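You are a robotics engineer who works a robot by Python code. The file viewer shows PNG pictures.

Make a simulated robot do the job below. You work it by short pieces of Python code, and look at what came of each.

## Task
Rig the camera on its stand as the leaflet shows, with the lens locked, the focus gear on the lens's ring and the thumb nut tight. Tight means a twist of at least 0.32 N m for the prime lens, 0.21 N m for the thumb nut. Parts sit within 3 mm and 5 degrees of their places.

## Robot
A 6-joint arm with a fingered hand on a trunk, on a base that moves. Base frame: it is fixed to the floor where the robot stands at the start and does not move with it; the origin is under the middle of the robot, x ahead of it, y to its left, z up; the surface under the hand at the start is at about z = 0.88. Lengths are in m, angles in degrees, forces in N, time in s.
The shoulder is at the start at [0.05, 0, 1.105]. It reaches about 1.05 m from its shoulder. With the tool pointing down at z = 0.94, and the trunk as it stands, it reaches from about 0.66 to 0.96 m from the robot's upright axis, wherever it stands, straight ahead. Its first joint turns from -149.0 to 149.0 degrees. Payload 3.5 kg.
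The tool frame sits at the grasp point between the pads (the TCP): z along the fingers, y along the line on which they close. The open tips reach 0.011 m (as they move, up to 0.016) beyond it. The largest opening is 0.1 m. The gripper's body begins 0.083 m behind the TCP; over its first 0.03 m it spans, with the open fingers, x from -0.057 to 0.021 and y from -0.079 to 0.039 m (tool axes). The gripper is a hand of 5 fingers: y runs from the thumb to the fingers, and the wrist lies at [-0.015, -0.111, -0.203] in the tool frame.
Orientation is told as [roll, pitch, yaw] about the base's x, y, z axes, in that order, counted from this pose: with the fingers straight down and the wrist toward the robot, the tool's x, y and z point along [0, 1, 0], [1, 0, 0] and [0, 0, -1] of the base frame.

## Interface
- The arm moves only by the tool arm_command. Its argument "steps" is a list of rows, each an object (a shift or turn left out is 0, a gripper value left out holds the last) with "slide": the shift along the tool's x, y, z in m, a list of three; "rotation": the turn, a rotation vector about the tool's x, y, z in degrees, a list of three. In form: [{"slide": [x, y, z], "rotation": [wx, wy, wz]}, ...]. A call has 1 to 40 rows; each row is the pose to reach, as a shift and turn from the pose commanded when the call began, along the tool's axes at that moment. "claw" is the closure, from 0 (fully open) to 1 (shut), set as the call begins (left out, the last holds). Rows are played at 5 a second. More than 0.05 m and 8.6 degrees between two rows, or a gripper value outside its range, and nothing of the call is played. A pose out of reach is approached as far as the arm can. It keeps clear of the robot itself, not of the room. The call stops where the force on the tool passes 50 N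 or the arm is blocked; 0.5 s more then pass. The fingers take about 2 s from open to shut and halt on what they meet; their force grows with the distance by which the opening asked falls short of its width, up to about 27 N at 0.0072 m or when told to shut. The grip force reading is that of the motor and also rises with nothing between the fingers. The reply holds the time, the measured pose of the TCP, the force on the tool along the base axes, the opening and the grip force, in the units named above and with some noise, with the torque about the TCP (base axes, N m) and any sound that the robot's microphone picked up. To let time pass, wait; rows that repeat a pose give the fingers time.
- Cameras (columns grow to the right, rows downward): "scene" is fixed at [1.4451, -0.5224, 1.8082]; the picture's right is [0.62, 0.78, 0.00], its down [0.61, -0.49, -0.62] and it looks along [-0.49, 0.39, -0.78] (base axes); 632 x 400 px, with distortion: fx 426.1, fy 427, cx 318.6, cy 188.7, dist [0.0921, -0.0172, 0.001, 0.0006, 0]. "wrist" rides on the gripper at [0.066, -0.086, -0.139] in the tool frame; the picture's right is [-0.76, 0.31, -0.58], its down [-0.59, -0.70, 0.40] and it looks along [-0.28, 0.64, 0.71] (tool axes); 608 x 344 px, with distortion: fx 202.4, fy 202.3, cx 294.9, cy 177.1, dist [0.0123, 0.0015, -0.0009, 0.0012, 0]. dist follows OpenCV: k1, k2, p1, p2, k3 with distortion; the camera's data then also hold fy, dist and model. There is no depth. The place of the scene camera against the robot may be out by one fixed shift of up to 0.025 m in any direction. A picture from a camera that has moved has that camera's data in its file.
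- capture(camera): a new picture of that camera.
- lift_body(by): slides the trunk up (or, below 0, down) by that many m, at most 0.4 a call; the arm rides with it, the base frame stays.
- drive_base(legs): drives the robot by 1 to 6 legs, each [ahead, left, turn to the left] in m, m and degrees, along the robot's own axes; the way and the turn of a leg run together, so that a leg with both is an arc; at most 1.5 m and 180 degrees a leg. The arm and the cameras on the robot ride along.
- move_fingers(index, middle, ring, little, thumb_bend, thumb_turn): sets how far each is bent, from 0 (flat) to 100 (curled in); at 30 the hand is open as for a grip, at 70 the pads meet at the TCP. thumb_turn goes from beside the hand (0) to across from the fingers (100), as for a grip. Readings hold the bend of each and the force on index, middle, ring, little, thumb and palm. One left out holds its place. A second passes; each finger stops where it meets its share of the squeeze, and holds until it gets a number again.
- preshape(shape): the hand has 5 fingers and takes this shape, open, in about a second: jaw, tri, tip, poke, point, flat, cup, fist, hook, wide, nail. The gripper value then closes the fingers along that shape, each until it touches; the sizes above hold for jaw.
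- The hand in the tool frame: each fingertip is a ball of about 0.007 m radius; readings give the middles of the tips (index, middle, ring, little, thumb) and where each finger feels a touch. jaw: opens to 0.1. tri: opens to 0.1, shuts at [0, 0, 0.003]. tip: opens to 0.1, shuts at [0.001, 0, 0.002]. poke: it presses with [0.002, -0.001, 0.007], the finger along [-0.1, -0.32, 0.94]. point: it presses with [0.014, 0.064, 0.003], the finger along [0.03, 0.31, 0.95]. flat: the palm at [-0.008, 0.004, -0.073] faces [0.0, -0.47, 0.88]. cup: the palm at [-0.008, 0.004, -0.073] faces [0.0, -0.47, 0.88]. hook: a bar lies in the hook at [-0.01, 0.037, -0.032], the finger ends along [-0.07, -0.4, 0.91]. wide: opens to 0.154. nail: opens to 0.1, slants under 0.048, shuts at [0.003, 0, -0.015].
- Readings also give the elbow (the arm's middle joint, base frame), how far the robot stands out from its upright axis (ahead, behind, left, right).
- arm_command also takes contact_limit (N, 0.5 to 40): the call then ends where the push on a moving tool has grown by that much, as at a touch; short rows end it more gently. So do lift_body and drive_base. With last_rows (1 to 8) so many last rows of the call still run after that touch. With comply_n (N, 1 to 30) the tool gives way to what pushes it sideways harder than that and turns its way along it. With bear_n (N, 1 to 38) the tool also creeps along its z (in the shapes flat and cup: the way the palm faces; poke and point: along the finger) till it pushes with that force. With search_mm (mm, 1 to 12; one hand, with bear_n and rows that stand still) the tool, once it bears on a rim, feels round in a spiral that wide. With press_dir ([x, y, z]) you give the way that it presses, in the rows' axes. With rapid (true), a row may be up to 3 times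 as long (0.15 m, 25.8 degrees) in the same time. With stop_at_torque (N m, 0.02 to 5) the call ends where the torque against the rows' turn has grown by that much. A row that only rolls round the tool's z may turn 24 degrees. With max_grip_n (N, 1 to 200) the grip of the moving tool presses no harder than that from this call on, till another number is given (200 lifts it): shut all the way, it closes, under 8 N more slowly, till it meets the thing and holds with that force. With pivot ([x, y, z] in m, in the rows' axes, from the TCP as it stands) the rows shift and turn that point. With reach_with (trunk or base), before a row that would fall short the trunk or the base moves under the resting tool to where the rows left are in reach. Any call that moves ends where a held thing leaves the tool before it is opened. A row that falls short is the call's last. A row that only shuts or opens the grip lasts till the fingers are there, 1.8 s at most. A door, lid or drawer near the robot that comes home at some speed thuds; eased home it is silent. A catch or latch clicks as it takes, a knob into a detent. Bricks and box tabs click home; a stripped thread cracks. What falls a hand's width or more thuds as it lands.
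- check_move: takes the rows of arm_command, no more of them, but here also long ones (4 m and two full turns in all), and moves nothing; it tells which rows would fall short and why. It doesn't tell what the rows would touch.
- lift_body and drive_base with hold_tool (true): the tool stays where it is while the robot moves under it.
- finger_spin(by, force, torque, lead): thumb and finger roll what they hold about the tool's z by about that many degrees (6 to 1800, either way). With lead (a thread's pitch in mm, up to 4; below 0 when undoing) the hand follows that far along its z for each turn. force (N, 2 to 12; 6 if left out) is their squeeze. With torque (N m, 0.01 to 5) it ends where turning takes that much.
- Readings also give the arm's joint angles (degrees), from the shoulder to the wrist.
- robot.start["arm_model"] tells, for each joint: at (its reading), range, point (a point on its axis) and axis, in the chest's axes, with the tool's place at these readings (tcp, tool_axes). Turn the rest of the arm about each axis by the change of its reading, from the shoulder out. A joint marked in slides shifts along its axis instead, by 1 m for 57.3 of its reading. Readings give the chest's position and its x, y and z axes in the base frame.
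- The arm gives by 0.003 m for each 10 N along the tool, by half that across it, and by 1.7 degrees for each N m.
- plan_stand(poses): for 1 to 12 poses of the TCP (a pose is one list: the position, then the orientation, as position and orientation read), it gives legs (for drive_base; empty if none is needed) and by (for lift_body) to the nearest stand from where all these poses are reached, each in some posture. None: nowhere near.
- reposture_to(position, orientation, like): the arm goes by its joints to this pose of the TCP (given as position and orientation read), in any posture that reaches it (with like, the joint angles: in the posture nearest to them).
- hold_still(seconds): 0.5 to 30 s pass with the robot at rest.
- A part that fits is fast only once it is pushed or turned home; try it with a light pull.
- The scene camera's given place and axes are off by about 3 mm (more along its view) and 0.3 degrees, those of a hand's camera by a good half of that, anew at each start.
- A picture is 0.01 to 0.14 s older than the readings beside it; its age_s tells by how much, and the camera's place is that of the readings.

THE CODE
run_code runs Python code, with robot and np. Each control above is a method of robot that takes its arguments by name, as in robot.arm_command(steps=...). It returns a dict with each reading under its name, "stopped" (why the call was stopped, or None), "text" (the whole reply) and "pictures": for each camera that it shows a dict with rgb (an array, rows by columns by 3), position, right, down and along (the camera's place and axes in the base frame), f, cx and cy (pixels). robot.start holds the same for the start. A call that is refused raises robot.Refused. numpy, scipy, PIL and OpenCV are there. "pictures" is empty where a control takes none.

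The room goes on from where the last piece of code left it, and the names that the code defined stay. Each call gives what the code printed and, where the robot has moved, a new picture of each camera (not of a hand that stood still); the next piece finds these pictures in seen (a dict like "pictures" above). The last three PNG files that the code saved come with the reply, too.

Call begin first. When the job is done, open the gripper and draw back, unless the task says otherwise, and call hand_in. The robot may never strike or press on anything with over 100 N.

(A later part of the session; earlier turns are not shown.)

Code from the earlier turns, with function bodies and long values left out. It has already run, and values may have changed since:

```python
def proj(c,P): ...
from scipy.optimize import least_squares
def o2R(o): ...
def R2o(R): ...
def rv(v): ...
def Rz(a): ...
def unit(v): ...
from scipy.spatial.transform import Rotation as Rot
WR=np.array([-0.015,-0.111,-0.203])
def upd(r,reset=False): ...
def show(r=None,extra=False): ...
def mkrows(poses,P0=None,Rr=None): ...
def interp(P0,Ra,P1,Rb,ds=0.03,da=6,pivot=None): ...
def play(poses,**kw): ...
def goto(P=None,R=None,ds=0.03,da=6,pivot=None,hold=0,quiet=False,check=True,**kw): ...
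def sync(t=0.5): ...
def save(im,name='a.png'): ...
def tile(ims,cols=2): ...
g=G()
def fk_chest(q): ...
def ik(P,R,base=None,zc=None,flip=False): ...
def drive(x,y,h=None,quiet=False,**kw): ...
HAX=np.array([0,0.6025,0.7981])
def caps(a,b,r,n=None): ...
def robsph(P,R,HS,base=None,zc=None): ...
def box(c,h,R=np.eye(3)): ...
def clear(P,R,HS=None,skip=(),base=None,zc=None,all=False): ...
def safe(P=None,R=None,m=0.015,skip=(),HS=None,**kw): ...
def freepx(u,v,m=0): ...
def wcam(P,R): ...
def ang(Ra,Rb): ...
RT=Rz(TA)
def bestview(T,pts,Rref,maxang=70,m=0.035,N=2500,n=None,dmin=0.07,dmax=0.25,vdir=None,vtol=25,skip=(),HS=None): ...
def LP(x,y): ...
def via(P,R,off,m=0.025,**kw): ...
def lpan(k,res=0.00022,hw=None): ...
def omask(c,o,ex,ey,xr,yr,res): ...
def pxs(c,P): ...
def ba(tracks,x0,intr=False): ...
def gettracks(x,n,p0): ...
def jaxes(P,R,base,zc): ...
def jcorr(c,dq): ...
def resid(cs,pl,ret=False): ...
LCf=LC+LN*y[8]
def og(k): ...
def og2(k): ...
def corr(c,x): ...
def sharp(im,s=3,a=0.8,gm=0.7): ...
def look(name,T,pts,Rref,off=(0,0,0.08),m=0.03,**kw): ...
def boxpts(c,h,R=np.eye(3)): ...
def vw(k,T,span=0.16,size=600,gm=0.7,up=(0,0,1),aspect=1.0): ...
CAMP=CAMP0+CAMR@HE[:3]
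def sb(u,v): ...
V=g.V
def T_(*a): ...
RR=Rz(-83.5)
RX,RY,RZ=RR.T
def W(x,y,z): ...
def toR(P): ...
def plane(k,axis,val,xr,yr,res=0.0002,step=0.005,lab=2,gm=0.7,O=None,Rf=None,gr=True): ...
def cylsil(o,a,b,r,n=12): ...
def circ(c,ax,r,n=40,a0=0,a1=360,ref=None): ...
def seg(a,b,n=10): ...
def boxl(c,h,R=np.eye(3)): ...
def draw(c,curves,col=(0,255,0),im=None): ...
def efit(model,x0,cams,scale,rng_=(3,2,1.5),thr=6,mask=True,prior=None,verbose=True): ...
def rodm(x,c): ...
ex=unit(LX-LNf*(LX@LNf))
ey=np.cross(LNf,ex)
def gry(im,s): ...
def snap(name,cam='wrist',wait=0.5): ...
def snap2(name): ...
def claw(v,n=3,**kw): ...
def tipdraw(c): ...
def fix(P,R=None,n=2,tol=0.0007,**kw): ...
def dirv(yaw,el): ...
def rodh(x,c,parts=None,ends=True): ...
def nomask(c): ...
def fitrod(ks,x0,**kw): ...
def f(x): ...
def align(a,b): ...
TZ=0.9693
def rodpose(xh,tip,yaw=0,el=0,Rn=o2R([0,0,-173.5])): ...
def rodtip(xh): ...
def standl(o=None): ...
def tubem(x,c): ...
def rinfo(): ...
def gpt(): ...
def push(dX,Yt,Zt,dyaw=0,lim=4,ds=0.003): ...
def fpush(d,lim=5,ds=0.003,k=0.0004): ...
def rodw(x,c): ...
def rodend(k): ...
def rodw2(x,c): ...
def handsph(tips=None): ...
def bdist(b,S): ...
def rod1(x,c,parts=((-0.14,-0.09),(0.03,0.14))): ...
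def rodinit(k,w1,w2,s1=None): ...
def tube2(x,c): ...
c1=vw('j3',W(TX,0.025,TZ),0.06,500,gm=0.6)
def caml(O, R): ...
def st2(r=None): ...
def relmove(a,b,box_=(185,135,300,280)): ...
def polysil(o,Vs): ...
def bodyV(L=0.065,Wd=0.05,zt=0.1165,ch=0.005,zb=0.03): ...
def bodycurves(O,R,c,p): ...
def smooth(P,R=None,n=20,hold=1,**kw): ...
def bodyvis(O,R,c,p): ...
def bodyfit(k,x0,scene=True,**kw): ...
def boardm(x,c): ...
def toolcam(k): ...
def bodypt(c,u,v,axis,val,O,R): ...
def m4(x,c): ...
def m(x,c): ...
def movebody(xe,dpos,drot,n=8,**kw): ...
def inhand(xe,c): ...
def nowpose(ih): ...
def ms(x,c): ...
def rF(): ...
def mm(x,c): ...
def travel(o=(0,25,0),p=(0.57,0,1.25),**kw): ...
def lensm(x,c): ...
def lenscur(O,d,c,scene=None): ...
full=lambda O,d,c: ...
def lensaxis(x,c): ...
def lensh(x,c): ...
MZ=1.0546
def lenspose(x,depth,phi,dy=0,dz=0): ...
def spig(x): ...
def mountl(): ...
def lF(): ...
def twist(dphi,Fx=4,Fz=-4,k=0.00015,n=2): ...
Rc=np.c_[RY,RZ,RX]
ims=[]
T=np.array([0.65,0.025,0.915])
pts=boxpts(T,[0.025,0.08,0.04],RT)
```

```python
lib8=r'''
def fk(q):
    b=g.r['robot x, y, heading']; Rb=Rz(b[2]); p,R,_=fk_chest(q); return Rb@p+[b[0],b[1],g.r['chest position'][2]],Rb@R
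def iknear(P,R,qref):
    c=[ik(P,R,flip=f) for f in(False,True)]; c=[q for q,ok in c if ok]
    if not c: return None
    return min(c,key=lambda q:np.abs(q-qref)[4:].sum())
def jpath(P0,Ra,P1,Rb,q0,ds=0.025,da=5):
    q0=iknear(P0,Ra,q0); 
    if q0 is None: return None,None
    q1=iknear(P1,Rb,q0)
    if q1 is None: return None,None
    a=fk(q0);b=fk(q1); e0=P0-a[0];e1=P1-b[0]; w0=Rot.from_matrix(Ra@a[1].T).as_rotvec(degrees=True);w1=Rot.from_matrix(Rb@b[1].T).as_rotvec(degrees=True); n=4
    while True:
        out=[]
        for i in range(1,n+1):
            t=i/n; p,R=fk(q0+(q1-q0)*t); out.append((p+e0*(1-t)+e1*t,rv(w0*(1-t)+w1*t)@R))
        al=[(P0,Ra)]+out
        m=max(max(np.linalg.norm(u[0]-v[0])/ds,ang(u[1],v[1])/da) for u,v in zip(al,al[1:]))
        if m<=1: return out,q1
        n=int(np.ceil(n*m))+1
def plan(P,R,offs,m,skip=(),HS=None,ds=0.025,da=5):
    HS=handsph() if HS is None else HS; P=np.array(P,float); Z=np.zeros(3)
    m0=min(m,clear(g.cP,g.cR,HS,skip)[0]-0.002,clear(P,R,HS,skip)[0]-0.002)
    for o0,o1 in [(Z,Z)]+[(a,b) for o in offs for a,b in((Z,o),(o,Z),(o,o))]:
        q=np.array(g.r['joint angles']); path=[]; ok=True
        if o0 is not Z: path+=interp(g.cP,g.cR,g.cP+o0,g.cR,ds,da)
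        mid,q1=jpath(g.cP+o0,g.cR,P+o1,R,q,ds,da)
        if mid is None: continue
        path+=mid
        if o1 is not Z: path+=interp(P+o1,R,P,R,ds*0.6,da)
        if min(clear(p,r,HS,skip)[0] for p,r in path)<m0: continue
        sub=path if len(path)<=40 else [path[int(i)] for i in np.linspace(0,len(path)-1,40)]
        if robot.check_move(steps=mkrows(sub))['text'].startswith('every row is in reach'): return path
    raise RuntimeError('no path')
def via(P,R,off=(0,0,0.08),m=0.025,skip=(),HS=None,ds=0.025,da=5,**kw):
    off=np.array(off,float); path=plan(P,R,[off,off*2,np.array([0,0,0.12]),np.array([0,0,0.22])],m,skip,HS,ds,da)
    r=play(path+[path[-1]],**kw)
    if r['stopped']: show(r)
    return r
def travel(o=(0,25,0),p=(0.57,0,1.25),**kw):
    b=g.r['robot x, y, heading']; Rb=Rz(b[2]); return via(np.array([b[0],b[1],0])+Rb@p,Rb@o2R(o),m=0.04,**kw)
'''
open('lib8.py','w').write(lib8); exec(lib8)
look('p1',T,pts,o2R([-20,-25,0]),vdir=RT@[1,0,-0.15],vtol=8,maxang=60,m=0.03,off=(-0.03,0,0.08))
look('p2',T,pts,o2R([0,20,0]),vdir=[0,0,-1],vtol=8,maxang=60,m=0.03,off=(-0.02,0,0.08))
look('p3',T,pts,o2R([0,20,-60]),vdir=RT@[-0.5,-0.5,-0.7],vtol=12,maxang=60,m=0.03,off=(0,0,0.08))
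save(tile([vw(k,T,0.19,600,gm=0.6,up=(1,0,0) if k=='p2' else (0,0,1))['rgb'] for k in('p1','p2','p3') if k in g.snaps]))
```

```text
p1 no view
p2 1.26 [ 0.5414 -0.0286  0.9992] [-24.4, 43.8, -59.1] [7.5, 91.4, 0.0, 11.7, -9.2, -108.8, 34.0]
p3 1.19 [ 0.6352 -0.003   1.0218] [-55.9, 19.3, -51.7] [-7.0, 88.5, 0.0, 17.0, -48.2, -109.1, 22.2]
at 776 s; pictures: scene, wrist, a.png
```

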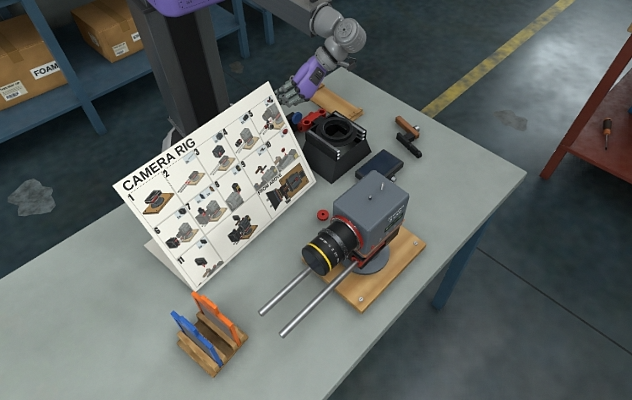

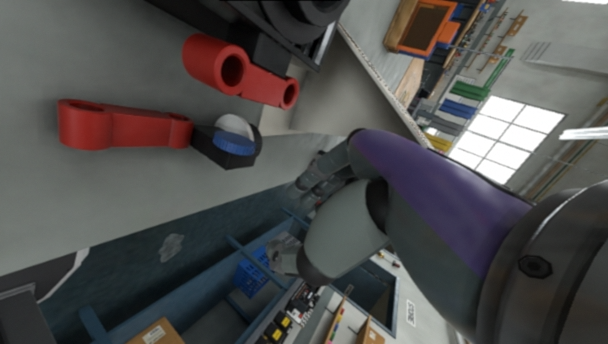

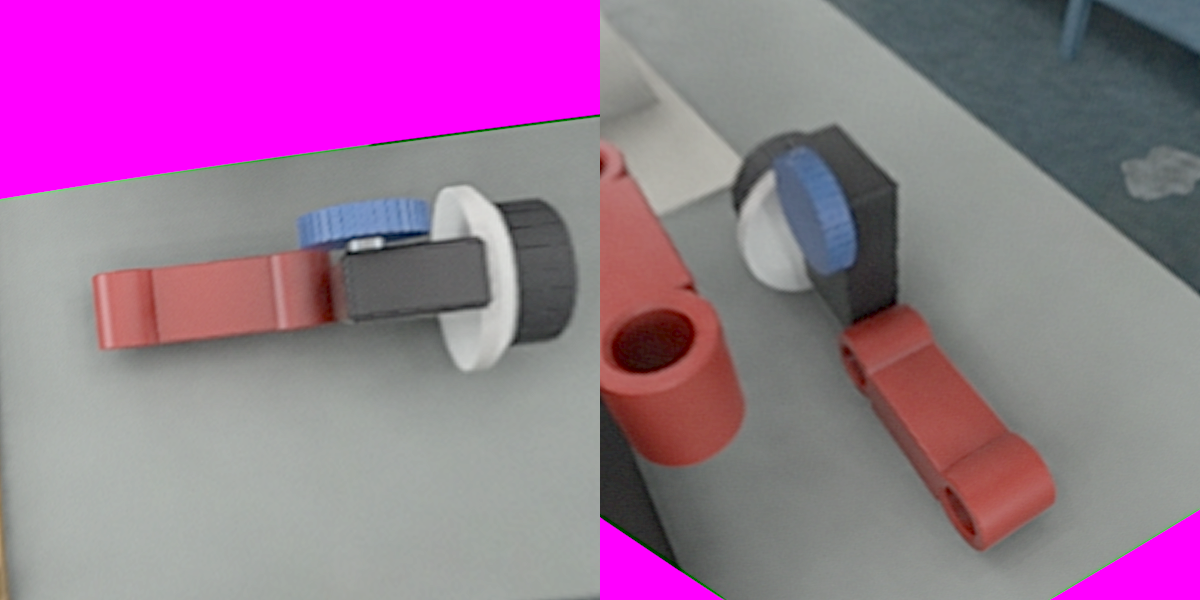

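```python
via([0.55,0.05,1.15],o2R([0,15,0]))
drive(-0.25,0.05,0)
look('p1',T,pts,o2R([-20,-25,0]),vdir=RT@[1,0,-0.2],vtol=10,maxang=60,m=0.03,off=(-0.03,0,0.08))
c=vw('p1',T,0.19,800,gm=0.6,aspect=0.7); save(c['rgb'])
```

```text
t 781.7 P [0.3915, 0.046, 1.1504] o [0.0, 14.9, -0.1] F [0.0, 0.2, -0.2] T [-0.02, 0.02, -0.03] w 0.0388 gf 0.1 stop: None
   base [-0.2591, 0.0483, -0.1] [0.716, 0.327, 0.31, 0.31]
p1 1.51 [ 0.6393 -0.0013  1.0332] [-70.6, -26.6, 59.3] [6.4, 77.0, 0.0, 8.9, -49.8, 22.5, -9.4]
at 788 s; pictures: scene, wrist, a.png
```

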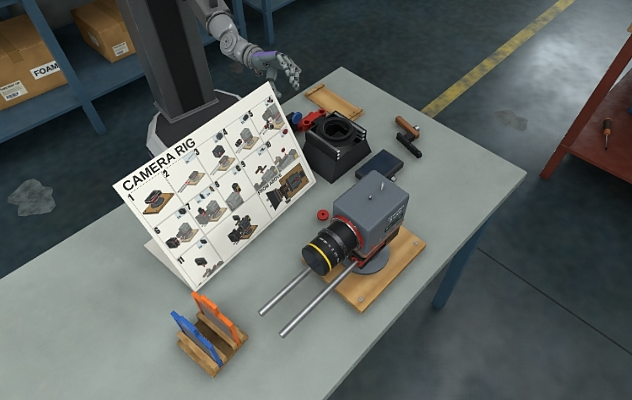

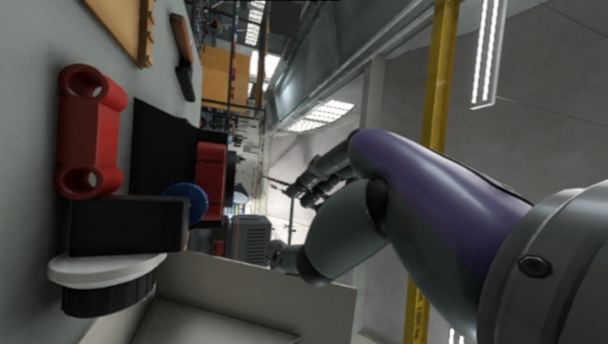

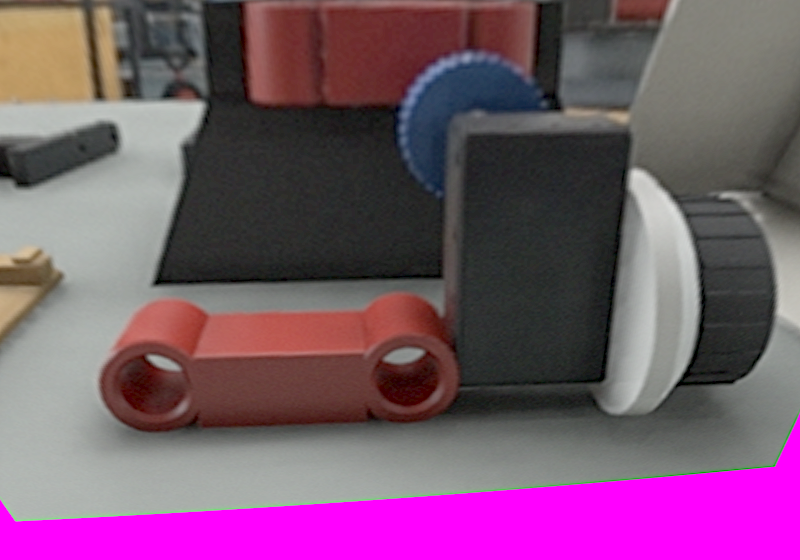

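```python
def ffpose(x): return np.array(x[:3]),Rz(x[5])@rv([x[3],x[4],0])
def f(x):
    O,R=ffpose(x); t=x[6]/2
    pr_=[('p1',[t,-0.03,0],(149,386)),('p1',[t,0.03,0],(410,380)),('p3',[-t,-0.03,0],(360,512)),('p3',[-t,0.03,0],(253,362)),('p2',[t,-0.0415,0],(101,350)),('p2',[-t,-0.0415,0],(93,277))]
    return np.r_[np.concatenate([proj(V[k],O+R@p)[0]-uv for k,p,uv in pr_]),x[4]*3]
sol=least_squares(f,[0.65,0.06,0.893,0,0,-173.5,0.022],x_scale=[.01]*3+[1]*3+[.01]); print(sol.x,sol.fun.round(1))
def ffm(x,c):
    O,R=ffpose(x); o=R.T@(c['position']-O); t=x[6]/2; cur=[]
    s_=np.sign(o[0])
    if abs(o[0])>0.04:
        for y in(-0.03,0.03): cur.append(circ([s_*t,y,0],[1,0,0],x[7],24))
        cur.append(circ([s_*t,-0.03,0],[1,0,0],x[8],14,70,200))
    else:
        cur+=[seg([s_*t,-0.018,0.008],[s_*t,0.018,0.008]) for s_ in(1,-1)]+[seg([-t*.8,-0.03-x[8],0.001],[t*.8,-0.03-x[8],0.001])]
    return [O+q@R.T for q in cur]
xf=efit(ffm,np.r_[sol.x,0.0085,0.0118],[g.snaps[k] for k in('p1','p2','p3')],[.001]*3+[1]*3+[.001]*3,rng_=(2,1.5,1.2),thr=4,prior=np.array([.1,.1,.1,.1,2,.1,.1,.1,.1]))
FO,FR=ffpose(xf)
save(tile([plane('p1','x',0.008,(-0.05,0.12),(-0.025,0.075),0.0002,O=FO,Rf=FR,gm=0.55),plane('p1','x',-0.012,(-0.05,0.12),(-0.025,0.075),0.0002,O=FO,Rf=FR,gm=0.55),plane('p2','z',0.05,(-0.04,0.04),(0.0,0.1),0.0002,O=FO,Rf=FR,gm=0.55)],2))
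```

```text
[   0.6512    0.0542    0.8931   -0.5368   -0.1589 -173.0321    0.0262] [ 0.4  1.4 -2.3 -0.8 -0.  -3.6  0.2  1.5  0.3 -0.1 -0.2 -1.7 -0.5]
fit [   0.6518    0.0542    0.8926   -0.6113    0.2322 -173.4052    0.0266    0.0088    0.0119] n 120 med 0.24
at 788 s; pictures: a.png
```

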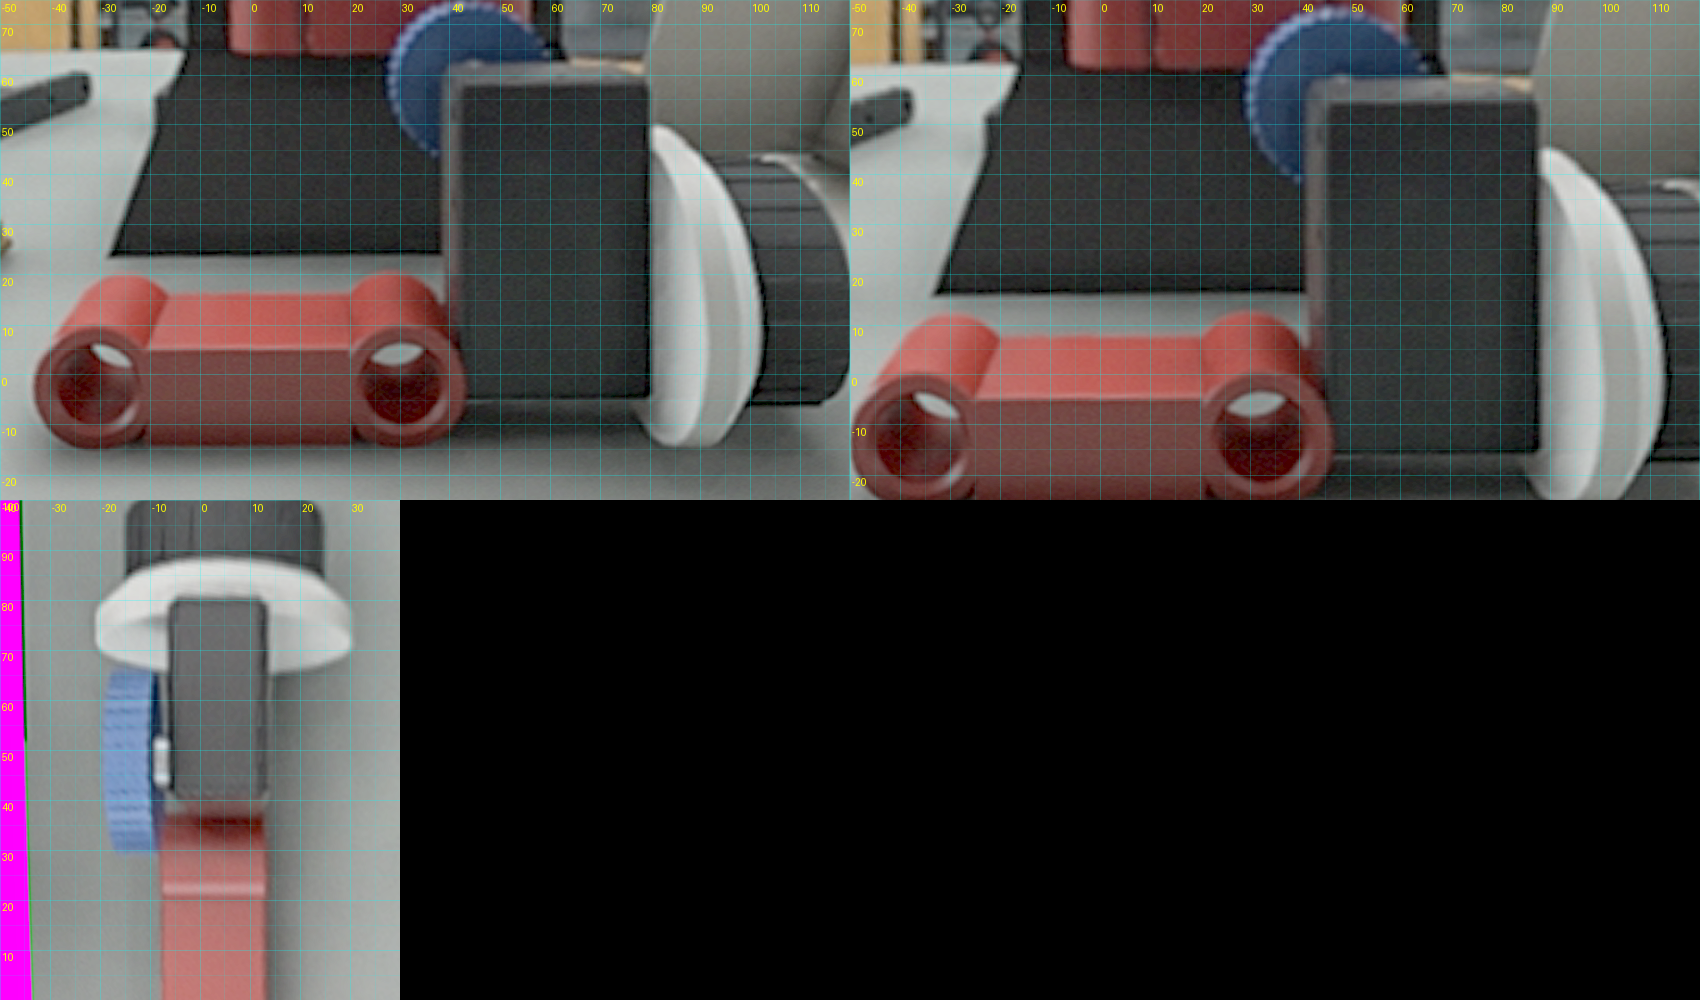

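```python
via([0.55,0.08,1.12],o2R([0,15,0]),off=(-0.03,0,0.08))
drive(-0.15,0.05,0,quiet=True)
upd(robot.preshape(shape='tri')); claw(0.56,4); show(extra=True)
a=np.radians(25); zt=np.array([0,-np.sin(a),-np.cos(a)]); yt=np.array([-1.,0,0]); GRff=np.c_[np.cross(yt,zt),yt,zt]; GPff=np.array([-0.001,0.0495,0.0545])
g.obs['ff']=box(FO+FR@[0.0035,0.06,0.0275],[0.0095,0.02,0.0325],FR); g.obs['ff2']=box(FO,[0.013,0.042,0.012],FR)
g.obs['ff3']=box(FO+FR@[0.0035,0.095,0.018],[0.031,0.031,0.015],FR@np.array([[1,0,0],[0,0,1],[0,-1,0.]])); g.obs['ff3']['cyl']=True
g.obs['ff4']=box(FO+FR@[-0.0117,0.047,0.055],[0.018,0.018,0.004],FR@np.array([[0,0,1],[1,0,0],[0,1,0.]])); g.obs['ff4']['cyl']=True
Pg=FO+FR@GPff; Rg=FR@GRff; print(R2o(Rg),ik(Pg,Rg),clear(Pg,Rg,all=True))
for b in[(1.85,-0.2,-173),(1.8,-0.6,160),(1.75,-0.75,140)]:
  for X in(0.31,0.1215):
    P=W(X,0,TZ)+RR@GPff; R=RR@GRff; print(b,X,ik(P,R,b),clear(P,R,base=b,all=True))
```

```text
t 797.3 P [0.6574, 0.0805, 1.1193] o [0.2, 15.0, -0.1] F [-0.24, 0.06, 0.07] T [0.0, 0.0, 0.02] w 0.0431 gf 0.1 stop: None
   > joints allow a turn about the tool's z of: [90.0, -60.0]
    shape tri
    bend [53.0, 52.0, 93.0, 96.0, 53.0, 100.0]
    finger forces [0.1, 0.0, 0.0, 0.0, 0.1, 0.0]
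    fingertips [[0.0078, 0.0276, 0.0042], [-0.0089, 0.0297, 0.0043], [-0.0238, -0.0163, -0.0414], [-0.034, -0.0169, -0.0488], [0.0003, -0.0295, 0.0022]]
    joint angles [-1.3, 101.8, 0.0, 13.4, -0.3, -79.8, 1.3]
    trunk travel left (down, up) [-0.694, 0.016]
    robot x, y, heading [-0.1442, 0.0492, -0.6]
[25.6113 -0.2322  6.5935] (array([ 12.9,  83.5,   0. ,  11.3,  38.8, -58.1, -25. ]), True) {'leafb': -0.004, 'matte2': 0.001, 'ff4': 0.005, 'ff': 0.006}
(1.85, -0.2, -173) 0.31 (array([-24.6,  90.2,   0. ,   6.7, -43.6, -87.3, 124.6]), True) {'rod2': 0.035, 'rod1': 0.07, 'filt': 0.08, 'lens': 0.096}
(1.85, -0.2, -173) 0.1215 (array([ -6.3,  90.2,   0. ,   3.7, -41.4, -74.9, 111. ]), True) {'lens': 0.004, 'cam': 0.007, 'stand': 0.026, 'rod2': 0.035}
(1.8, -0.6, 160) 0.31 (array([-12. ,  90.2,   0. ,  -0.8, -34.5, -61.7,  92.9]), False) {'rod2': 0.035, 'rod1': 0.07, 'filt': 0.08, 'lens': 0.096}
(1.8, -0.6, 160) 0.1215 (array([  7.6,  90.2,   0. ,   3.7, -23.2, -52.1,  72.4]), True) {'lens': 0.004, 'cam': 0.007, 'stand': 0.026, 'rod2': 0.035}
(1.75, -0.75, 140) 0.31 (array([-14.5,  90.2,   0. ,  -0.9, -24.6, -53. ,  74.8]), False) {'rod2': 0.035, 'rod1': 0.07, 'filt': 0.08, 'lens': 0.096}
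(1.75, -0.75, 140) 0.1215 (array([  1.3,  90.2,   0. ,   6.1, -12.1, -47.9,  55.3]), True) {'lens': 0.004, 'cam': 0.007, 'stand': 0.026, 'rod2': 0.035}
at 797 s; pictures: scene, wrist
```

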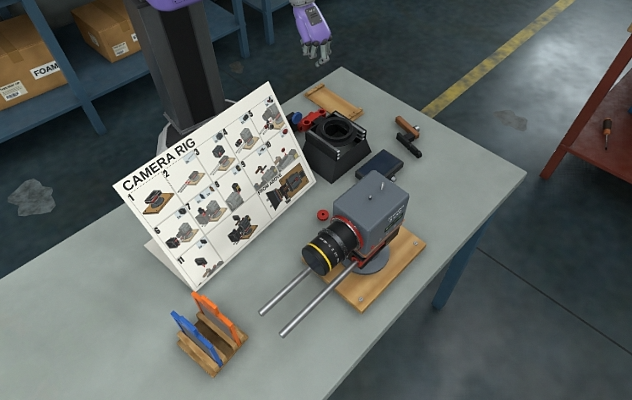

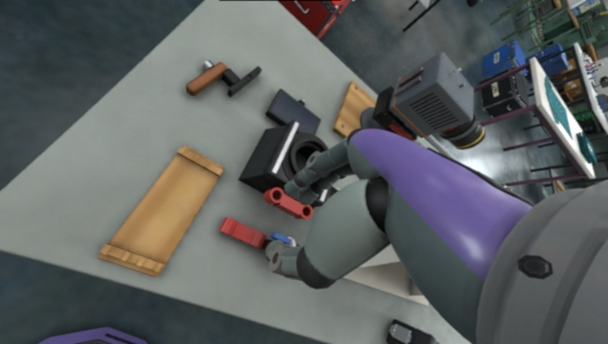

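```python
g.obs['leafb']=box([0.77,-0.295,0.95],[0.075,0.135,0.07],Rz(11)); g.obs['leafp']=box([0.795,-0.283,0.882],[0.097,0.215,0.003],Rz(11))
claw(0.59,4); print(g.r['gripper_width'],clear(Pg,Rg,all=True))
via(Pg-Rg[:,2]*0.08,Rg,m=0.02); goto(Pg-Rg[:,2]*0.025,ds=0.008,contact_limit=2,quiet=True,hold=1); fix(Pg-Rg[:,2]*0.025,Rg); snap2('p4')
def ffl(O,R):
    cur=[circ([s*0.013,y,0],[1,0,0],0.0118,24) for s in(1,-1) for y in(0.03,-0.03)]+boxl([0.0035,0.06,0.0275],[0.0095,0.02,0.0325])+[circ([x_,0.047,0.055],[1,0,0],0.018) for x_ in(-0.0157,-0.0077)]
    return [O+q@R.T for q in cur]
tips=lambda c:[circ(g.P+g.R@t,unit(g.P+g.R@t-c['position']),0.007,16) for t in np.array(g.r['fingertips'])[[0,1,4]]]
c1=vw('p4',FO+FR@[0,0.03,0.04],0.17,700,gm=0.6)
save(tile([draw(c1,ffl(FO,FR)+tips(c1)),vw('p4s',g.P,0.25,500)['rgb']]))
```

```text
0.0412 {'matte2': 0.002, 'ff4': 0.005, 'ff': 0.006, 'ff3': 0.019}
Traceback (most recent call last):
  File "code115", line 4, in <module>
    via(Pg-Rg[:,2]*0.08,Rg,m=0.02); goto(Pg-Rg[:,2]*0.025,ds=0.008,contact_limit=2,quiet=True,hold=1); fix(Pg-Rg[:,2]*0.025,Rg); snap2('p4')
    ~~~^^^^^^^^^^^^^^^^^^^^^^^^^^^
RuntimeError: no path
at 798 s; pictures: scene, wrist
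```

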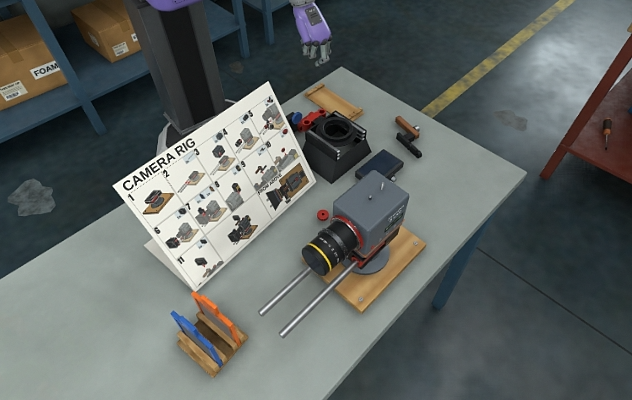

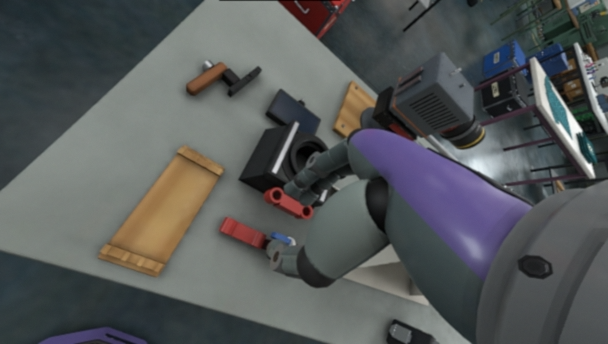

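```python
for d in(0.08,0.05,0.03,0.0): print(d,clear(Pg-Rg[:,2]*d,Rg,all=True))
for d in(0.08,0.05,0.03): print('up',d,clear(Pg+[0,0,d],Rg,all=True))
print(clear(g.P,g.R,all=True),g.r['joint angles'],ik(Pg+[0,0,0.04],Rg))
print(LCf+ex*0.215+ey*0.155)
```

```text
0.08 {'leaf': 0.016, 'matte2': 0.038, 'matte': 0.052, 'ff4': 0.053}
0.05 {'matte2': 0.018, 'ff4': 0.024, 'leaf': 0.031, 'ff': 0.031}
0.03 {'ff4': 0.009, 'matte2': 0.012, 'ff': 0.015, 'ff3': 0.029}
0.0 {'matte2': 0.002, 'ff4': 0.005, 'ff': 0.006, 'ff3': 0.019}
up 0.08 {'leaf': 0.019, 'matte2': 0.042, 'ff4': 0.049, 'matte': 0.055}
up 0.05 {'matte2': 0.019, 'ff4': 0.021, 'leaf': 0.033, 'ff': 0.035}
up 0.03 {'ff4': 0.007, 'matte2': 0.013, 'ff': 0.017, 'ff3': 0.036}
{'leaf': 0.109, 'matte': 0.12, 'matte2': 0.127, 'ff4': 0.148} [-1.3, 101.8, 0.0, 13.4, -0.3, -79.8, 1.3] (array([ 12.9,  86.9,   0. ,  11.1,  37.6, -60.8, -22.6]), True)
[ 0.6999 -0.0823  1.1492]
at 798 s; pictures: none, as the robot has not moved
```

```python
via(Pg+[-0.04,0.05,0.06],Rg,m=0.025); safe(Pg+[0,0,0.035],m=0.006,ds=0.01,contact_limit=2,quiet=True,hold=1); fix(Pg+[0,0,0.035],Rg); snap2('p4')
def ffl(O,R):
    cur=[circ([s*0.013,y,0],[1,0,0],0.0118,24) for s in(1,-1) for y in(0.03,-0.03)]+boxl([0.0035,0.06,0.0275],[0.0095,0.02,0.0325])+[circ([x_,0.047,0.055],[1,0,0],0.018) for x_ in(-0.0157,-0.0077)]
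    return [O+q@R.T for q in cur]
tips=lambda c:[circ(g.P+g.R@t,unit(g.P+g.R@t-c['position']),0.007,16) for t in np.array(g.r['fingertips'])[[0,1,4]]]
c1=vw('p4',FO+FR@[0,0.03,0.04],0.17,700,gm=0.6)
save(tile([draw(c1,ffl(FO,FR)+tips(c1)),vw('p4s',g.P,0.25,500)['rgb']]))
```

```text
at 805 s; pictures: scene, wrist, a.png
```

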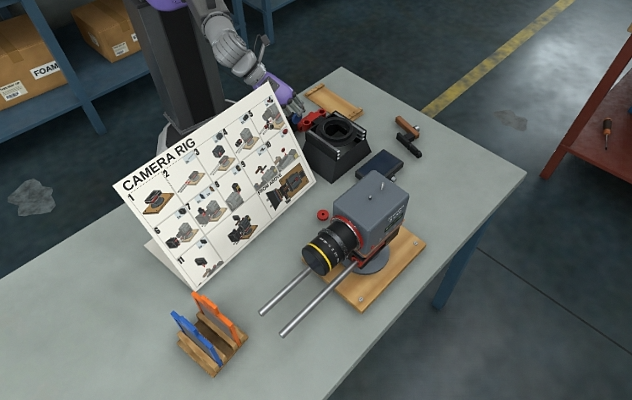

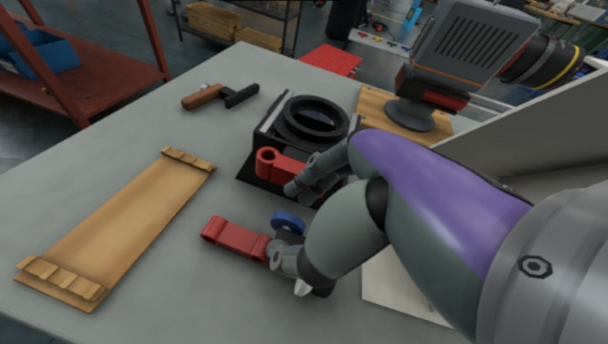

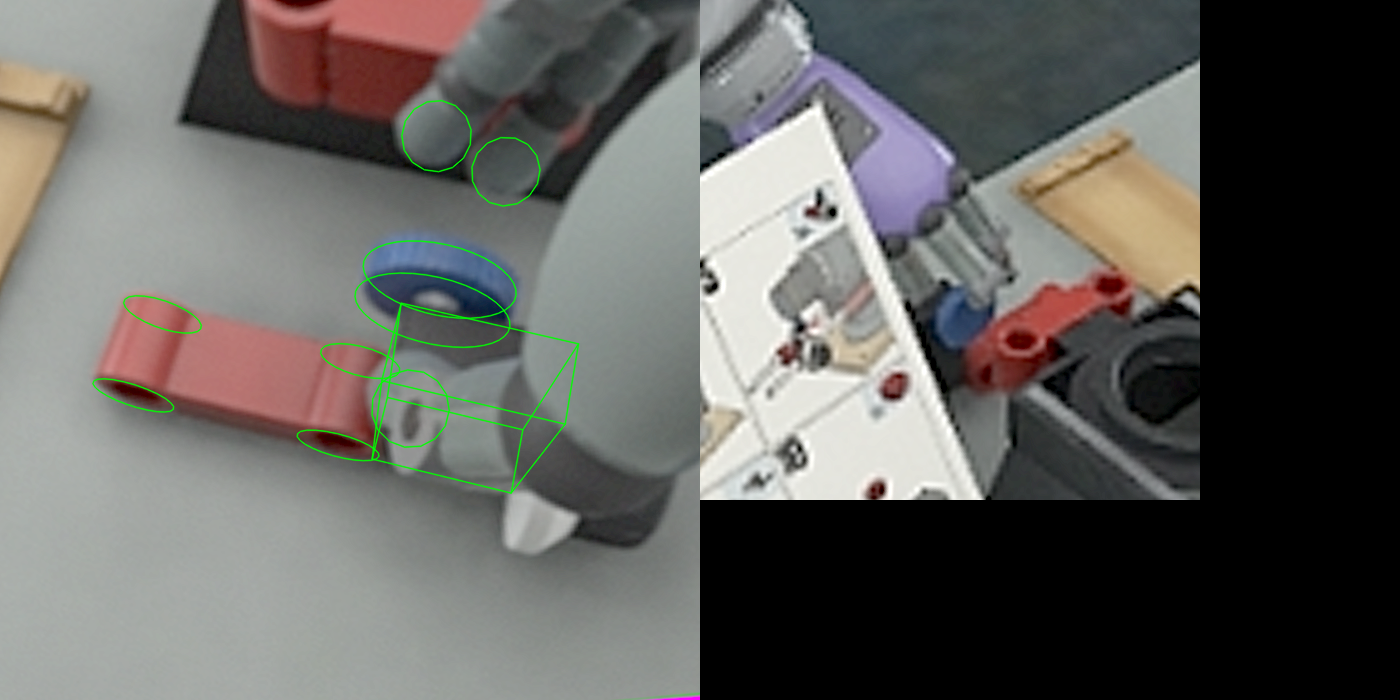

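```python
goto(g.cP+[0.001,0,-0.036],ds=0.004,contact_limit=2,hold=2); print(FR.T@(g.P-FO))
claw(1.0,8,max_grip_n=20); show(); print(g.r['finger forces']); snap2('p5')
goto(g.cP+[0,0,0.012],ds=0.002,hold=3); print(g.r['finger forces']); snap2('p6')
ih=(g.snaps['p5']['tR'].T@(FO-g.snaps['p5']['tP']),g.snaps['p5']['tR'].T@FR)
save(tile([draw(vw(toolcam(k),ih[0]+ih[1]@[0,0.02,0.02],0.16,600,gm=0.6,up=ih[1][:,2]),ffl(*ih)) for k in('p5','p6')]))
```

```text
t 807.7 P [0.6606, 0.0037, 0.9533] o [26.0, 0.0, 6.9] F [-0.2, 0.0, 0.1] T [0.01, 0.02, 0.01] w 0.0412 gf 0.1 stop: stopped in row 10: the force on the tool changed by as much as was asked; the commanded pose now lies on the row's line, as far along as the tool got
   > joints allow a turn about the tool's z of: [130.0, -50.0]
   > stopped in row 10: the force on the tool changed by as much as was asked; the commanded pose now lies on the row's line, as far along as the tool got
[-0.0032  0.0505  0.0612]
t 810.3 P [0.6606, 0.0036, 0.9533] o [26.0, 0.1, 6.9] F [0.19, -0.18, 0.1] T [-0.02, 0.02, 0.0] w 0.0223 gf 20.3 stop: None
   > touch: [[0.0091, 0.0119, 0.0041], [-0.0089, 0.0118, 0.003], -, -, [0.0, -0.0182, 0.0032]]
   > joints allow a turn about the tool's z of: [130.0, -50.0]
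[10.9, 9.2, 0.0, 0.1, 19.9, 0.0]
t 812.7 P [0.6601, 0.0044, 0.9649] o [26.0, 0.0, 6.9] F [0.0, 0.23, -3.07] T [0.03, -0.03, 0.0] w 0.0217 gf 20.1 stop: None
   > touch: [[0.0089, 0.0114, 0.005], [-0.0086, 0.0121, 0.0024], -, -, [-0.0013, -0.0179, 0.0029]]
   > joints allow a turn about the tool's z of: [130.0, -50.0]
[10.2, 8.8, 0.1, 0.0, 19.0, 0.0]
at 813 s; pictures: scene, wrist, a.png
```

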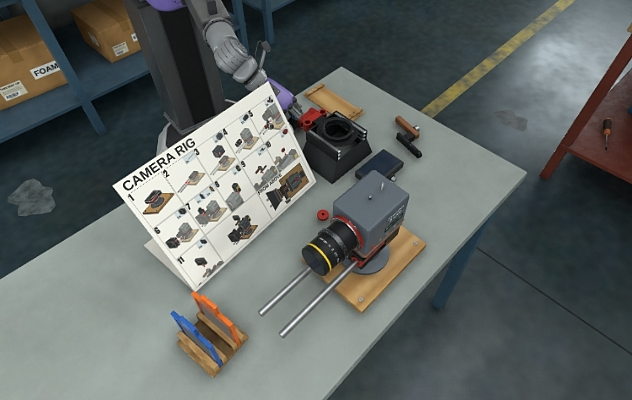

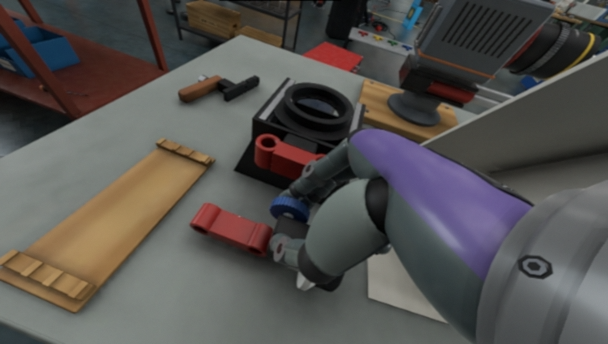

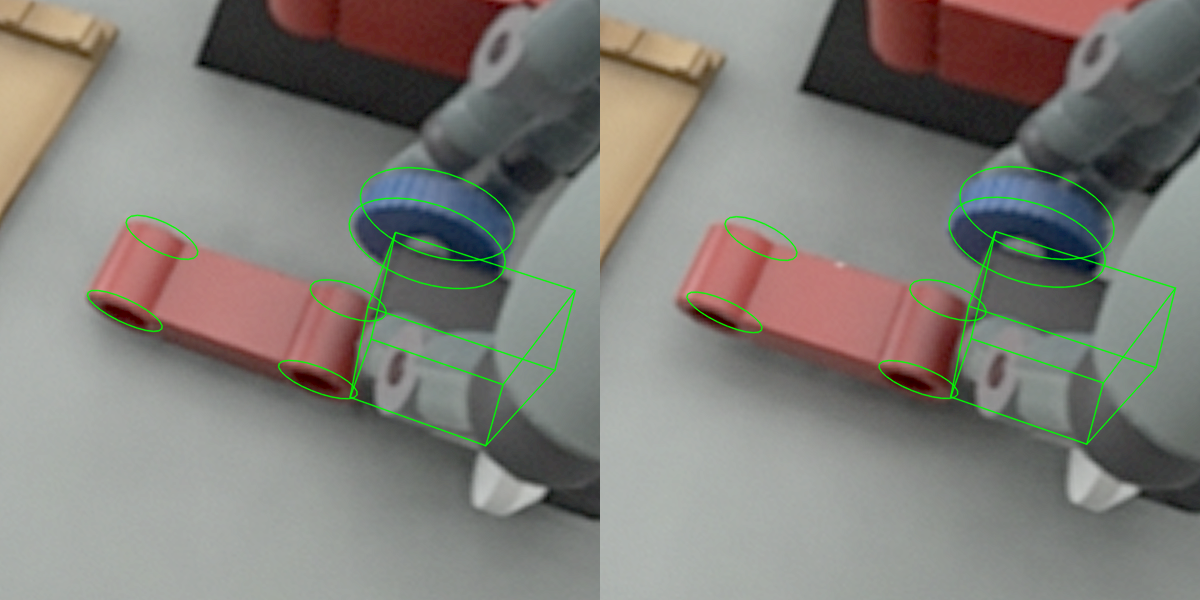

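```python
print(g.r['fingertips'])
for i in range(8):
    goto(g.cP+[0,0,-0.002],quiet=True,hold=2,check=False)
    if g.r['mean force'][2]>-1.2: break
st2(); claw(0.59,5); sync()
for i in range(4):
    goto(g.cP+[0,0,-0.0018],quiet=True,hold=2,check=False); print(FR.T@(g.P-FO),g.r['mean force'],g.r.get('touch'))
    if g.r['mean force'][2]>1.5 or (FR.T@(g.P-FO))[2]<0.0545: break
```

```text
[[0.0092, 0.0158, 0.0047], [-0.0079, 0.0164, 0.0027], [-0.0231, -0.0187, -0.0552], [-0.0316, -0.017, -0.0625], [-0.0008, -0.0234, 0.003]]
818.2 [0.6601 0.0042 0.9534] [-0.43, -0.29, 0.89] [0.0, 0.01, 0.04] [10.7, 8.2, 0.0, 0.1, 19.1, 0.1] [0.0039, 0.0035, None, None, 0.0034]
[-0.0021  0.0506  0.056 ] [0.32, -0.42, -0.4] None
[-0.002   0.0512  0.0553] [-0.49, -0.74, 0.0] [None, [-0.0052, 0.0557, -0.0317], None, None, None]
[-0.0026  0.0512  0.0528] [-0.27, -0.1, -0.29] [None, [-0.0048, 0.0565, -0.0321], None, None, None]
at 824 s; pictures: scene, wrist
```

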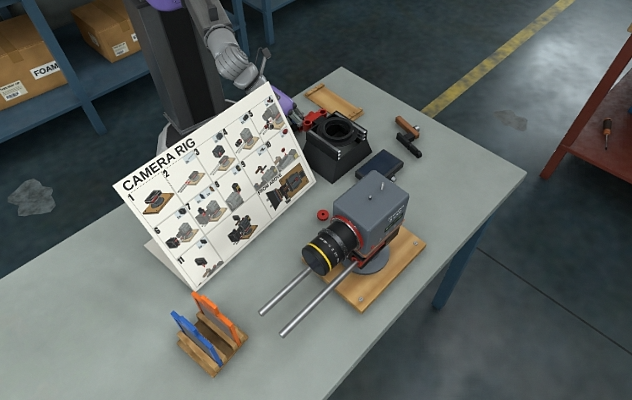

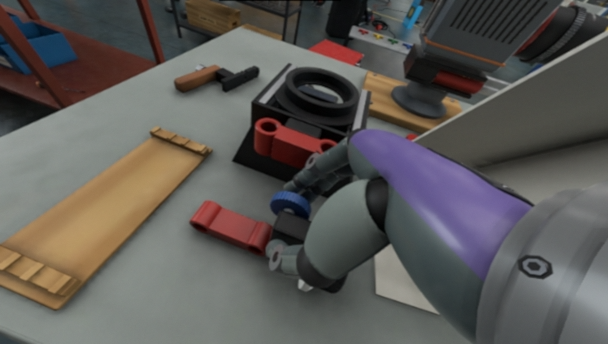

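```python
def handsph(tips=None):
    tips=np.array(g.r['fingertips'] if tips is None else tips); S=[]
    S+=caps(WR,WR+HAX*0.085,0.042)
    S+=[np.r_[WR,0.05],np.r_[CAMP,0.022]]
    for x in(-0.040,-0.018,0.004): S+=caps([x,-0.045,-0.118],[x,0.018,-0.085],0.02)
    for t,x in zip(tips[:4],(0.012,-0.008,-0.028,-0.047)):
        k=np.array([x,0.034,-0.078])
        if t[1]<-0.005:
            m=np.array([x*0.9,0.026,-0.032]); m2=np.array([(x+t[0])/2,0.0,-0.026]); S+=caps(k,m,0.010)+caps(m,m2,0.009)+caps(m2,t,0.008)
        else:
            m=np.array([(x+t[0])/2,t[1]*0.42+0.035,(t[2]-0.078)/2+0.002]); S+=caps(k,m,0.010)+caps(m,t,0.008)
    t=tips[4]; m=np.array([t[0],t[1]*0.2-0.038,-0.04])
    S+=caps([0.003,-0.025,-0.085],m,0.014)+caps(m,t,0.009)
    return np.array(S)
claw(1.0,8,max_grip_n=24); show(); print(g.r['finger forces'])
goto(g.cP+[-0.002,0,0.012],ds=0.002,hold=3,quiet=True); st2()
for k in('ff','ff2','ff3','ff4'): del g.obs[k]
smooth(g.cP+[-0.02,0.01,0.02],n=6); smooth(g.cP+[-0.05,0.05,0.05],n=10); smooth(g.cP+[-0.03,0.03,0.13],n=12); st2()
snap2('p7')
ih=(GRff.T@-np.array([-0.002,0.0512,0.053]),GRff.T)
save(tile([draw(vw(toolcam(k),ih[0]+ih[1]@[0,0.02,0.02],0.16,700,gm=0.6,up=ih[1][:,2]),ffl(*ih)) for k in('p7',)],1))
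```

```text
t 826.2 P [0.6613, 0.0037, 0.9454] o [26.0, 0.1, 6.8] F [-0.1, -0.14, 0.03] T [0.01, 0.03, -0.05] w 0.0194 gf 24.3 stop: None
   > touch: [[0.0089, 0.0102, 0.004], [-0.0081, 0.0105, 0.004], -, -, [-0.0008, -0.02, 0.0029]]
   > joints allow a turn about the tool's z of: [130.0, -50.0]
[13.2, 11.6, 0.0, 0.0, 25.0, 0.0]
828.3 [0.6576 0.0034 0.9572] [0.01, -0.08, -3.56] [0.03, -0.02, 0.01] [13.1, 11.2, 0.0, 0.0, 24.5, 0.0] [0.0035, 0.0048, None, None, 0.0026]
834.8 [0.5589 0.0952 1.1563] [0.0, 0.0, -4.0] [0.06, -0.02, -0.01] [12.8, 10.8, 0.0, 0.0, 23.7, 0.0] [0.0042, 0.0042, None, None, 0.0028]
at 835 s; pictures: scene, wrist, a.png
```

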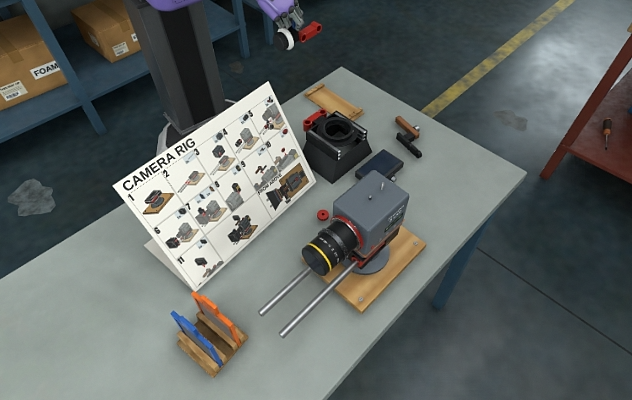

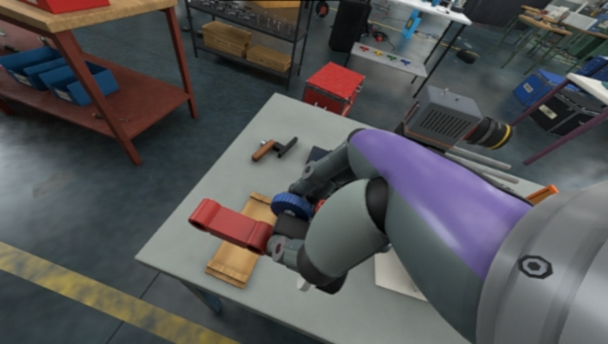

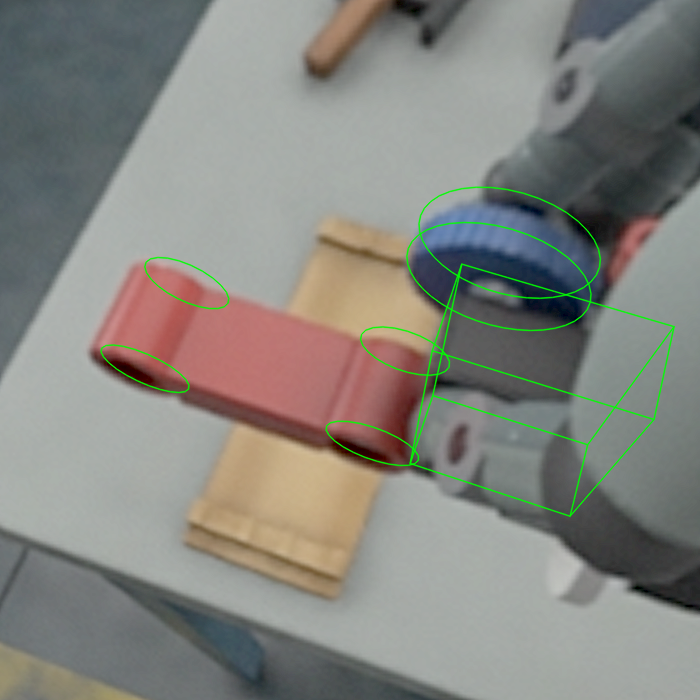

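```python
b=g.r['robot x, y, heading']; Rb=Rz(b[2]); smooth(np.array([b[0],b[1],0])+Rb@[0.67,0.05,1.24],n=10)
drive(-0.05,0.6,-20,quiet=True); drive(0.3,0.9,-60,quiet=True); drive(1.45,0.92,-110,quiet=True); drive(1.78,0.6,-150,quiet=True); drive(1.95,-0.3,-178); st2()
def ffgoal(ih,X,dy=0,dz=0,rot=(0,0,0)):
    R=RR@rv(rot)@ih[1].T; return W(X,dy,TZ+dz)-R@ih[0],R
P,R=ffgoal(ih,0.315,0.03,0.07); print(ik(P,R),ik(*ffgoal(ih,0.1215)),clear(P,R,all=True))
via(P,R,m=0.04,ds=0.015,da=4); snap2('q1'); st2()
def fff(k,ih): c=g.snaps[k]; return c['tP']+c['tR']@ih[0],c['tR']@ih[1]
O,R_=fff('q1',ih)
save(tile([draw(vw('q1',O+R_@[0,0.02,0.0],0.2,650,gm=0.6),ffl(O,R_)),draw(vw('q1s',O+R_@[0,0.02,0.02],0.25,650,gm=0.6),ffl(O,R_))]))
```

```text
t 865.3 P [1.3161, -0.4037, 1.2378] o [26.1, 0.0, -169.1] F [-0.2, 0.1, -3.2] T [-0.03, 0.01, 0.0] w 0.0178 gf 23.7 stop: None
   > touch: [[0.0074, 0.0112, 0.0048], [-0.0095, 0.0101, 0.0031], -, -, [0.0014, -0.0205, 0.0037]]
   base [1.9857, -0.3112, -175.7] [0.727, 0.347, 0.314, 0.319]
865.3 [ 1.3161 -0.4037  1.2378] [-0.2, 0.1, -3.2] [-0.03, 0.01, 0.0] [12.7, 10.0, 0.0, 0.1, 22.5, 0.1] [0.0048, 0.0031, None, None, 0.0037]
(array([-14.2,  96.3,   0. ,   9.7, -41.6, -82.9, 110.7]), True) (array([  3. ,  90.2,   0. ,  10.5, -38.2, -67.2, 101.2]), True) {'rod2': 0.113, 'lens': 0.121, 'filt': 0.138, 'rod1': 0.142}
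872.0 [ 1.2144 -0.4198  1.0917] [0.13, 0.04, -3.44] [0.03, 0.04, -0.03] [13.1, 13.0, 0.0, 0.0, 26.2, 0.0] [0.0029, 0.0026, None, None, 0.0033]
at 872 s; pictures: scene, wrist, a.png
```

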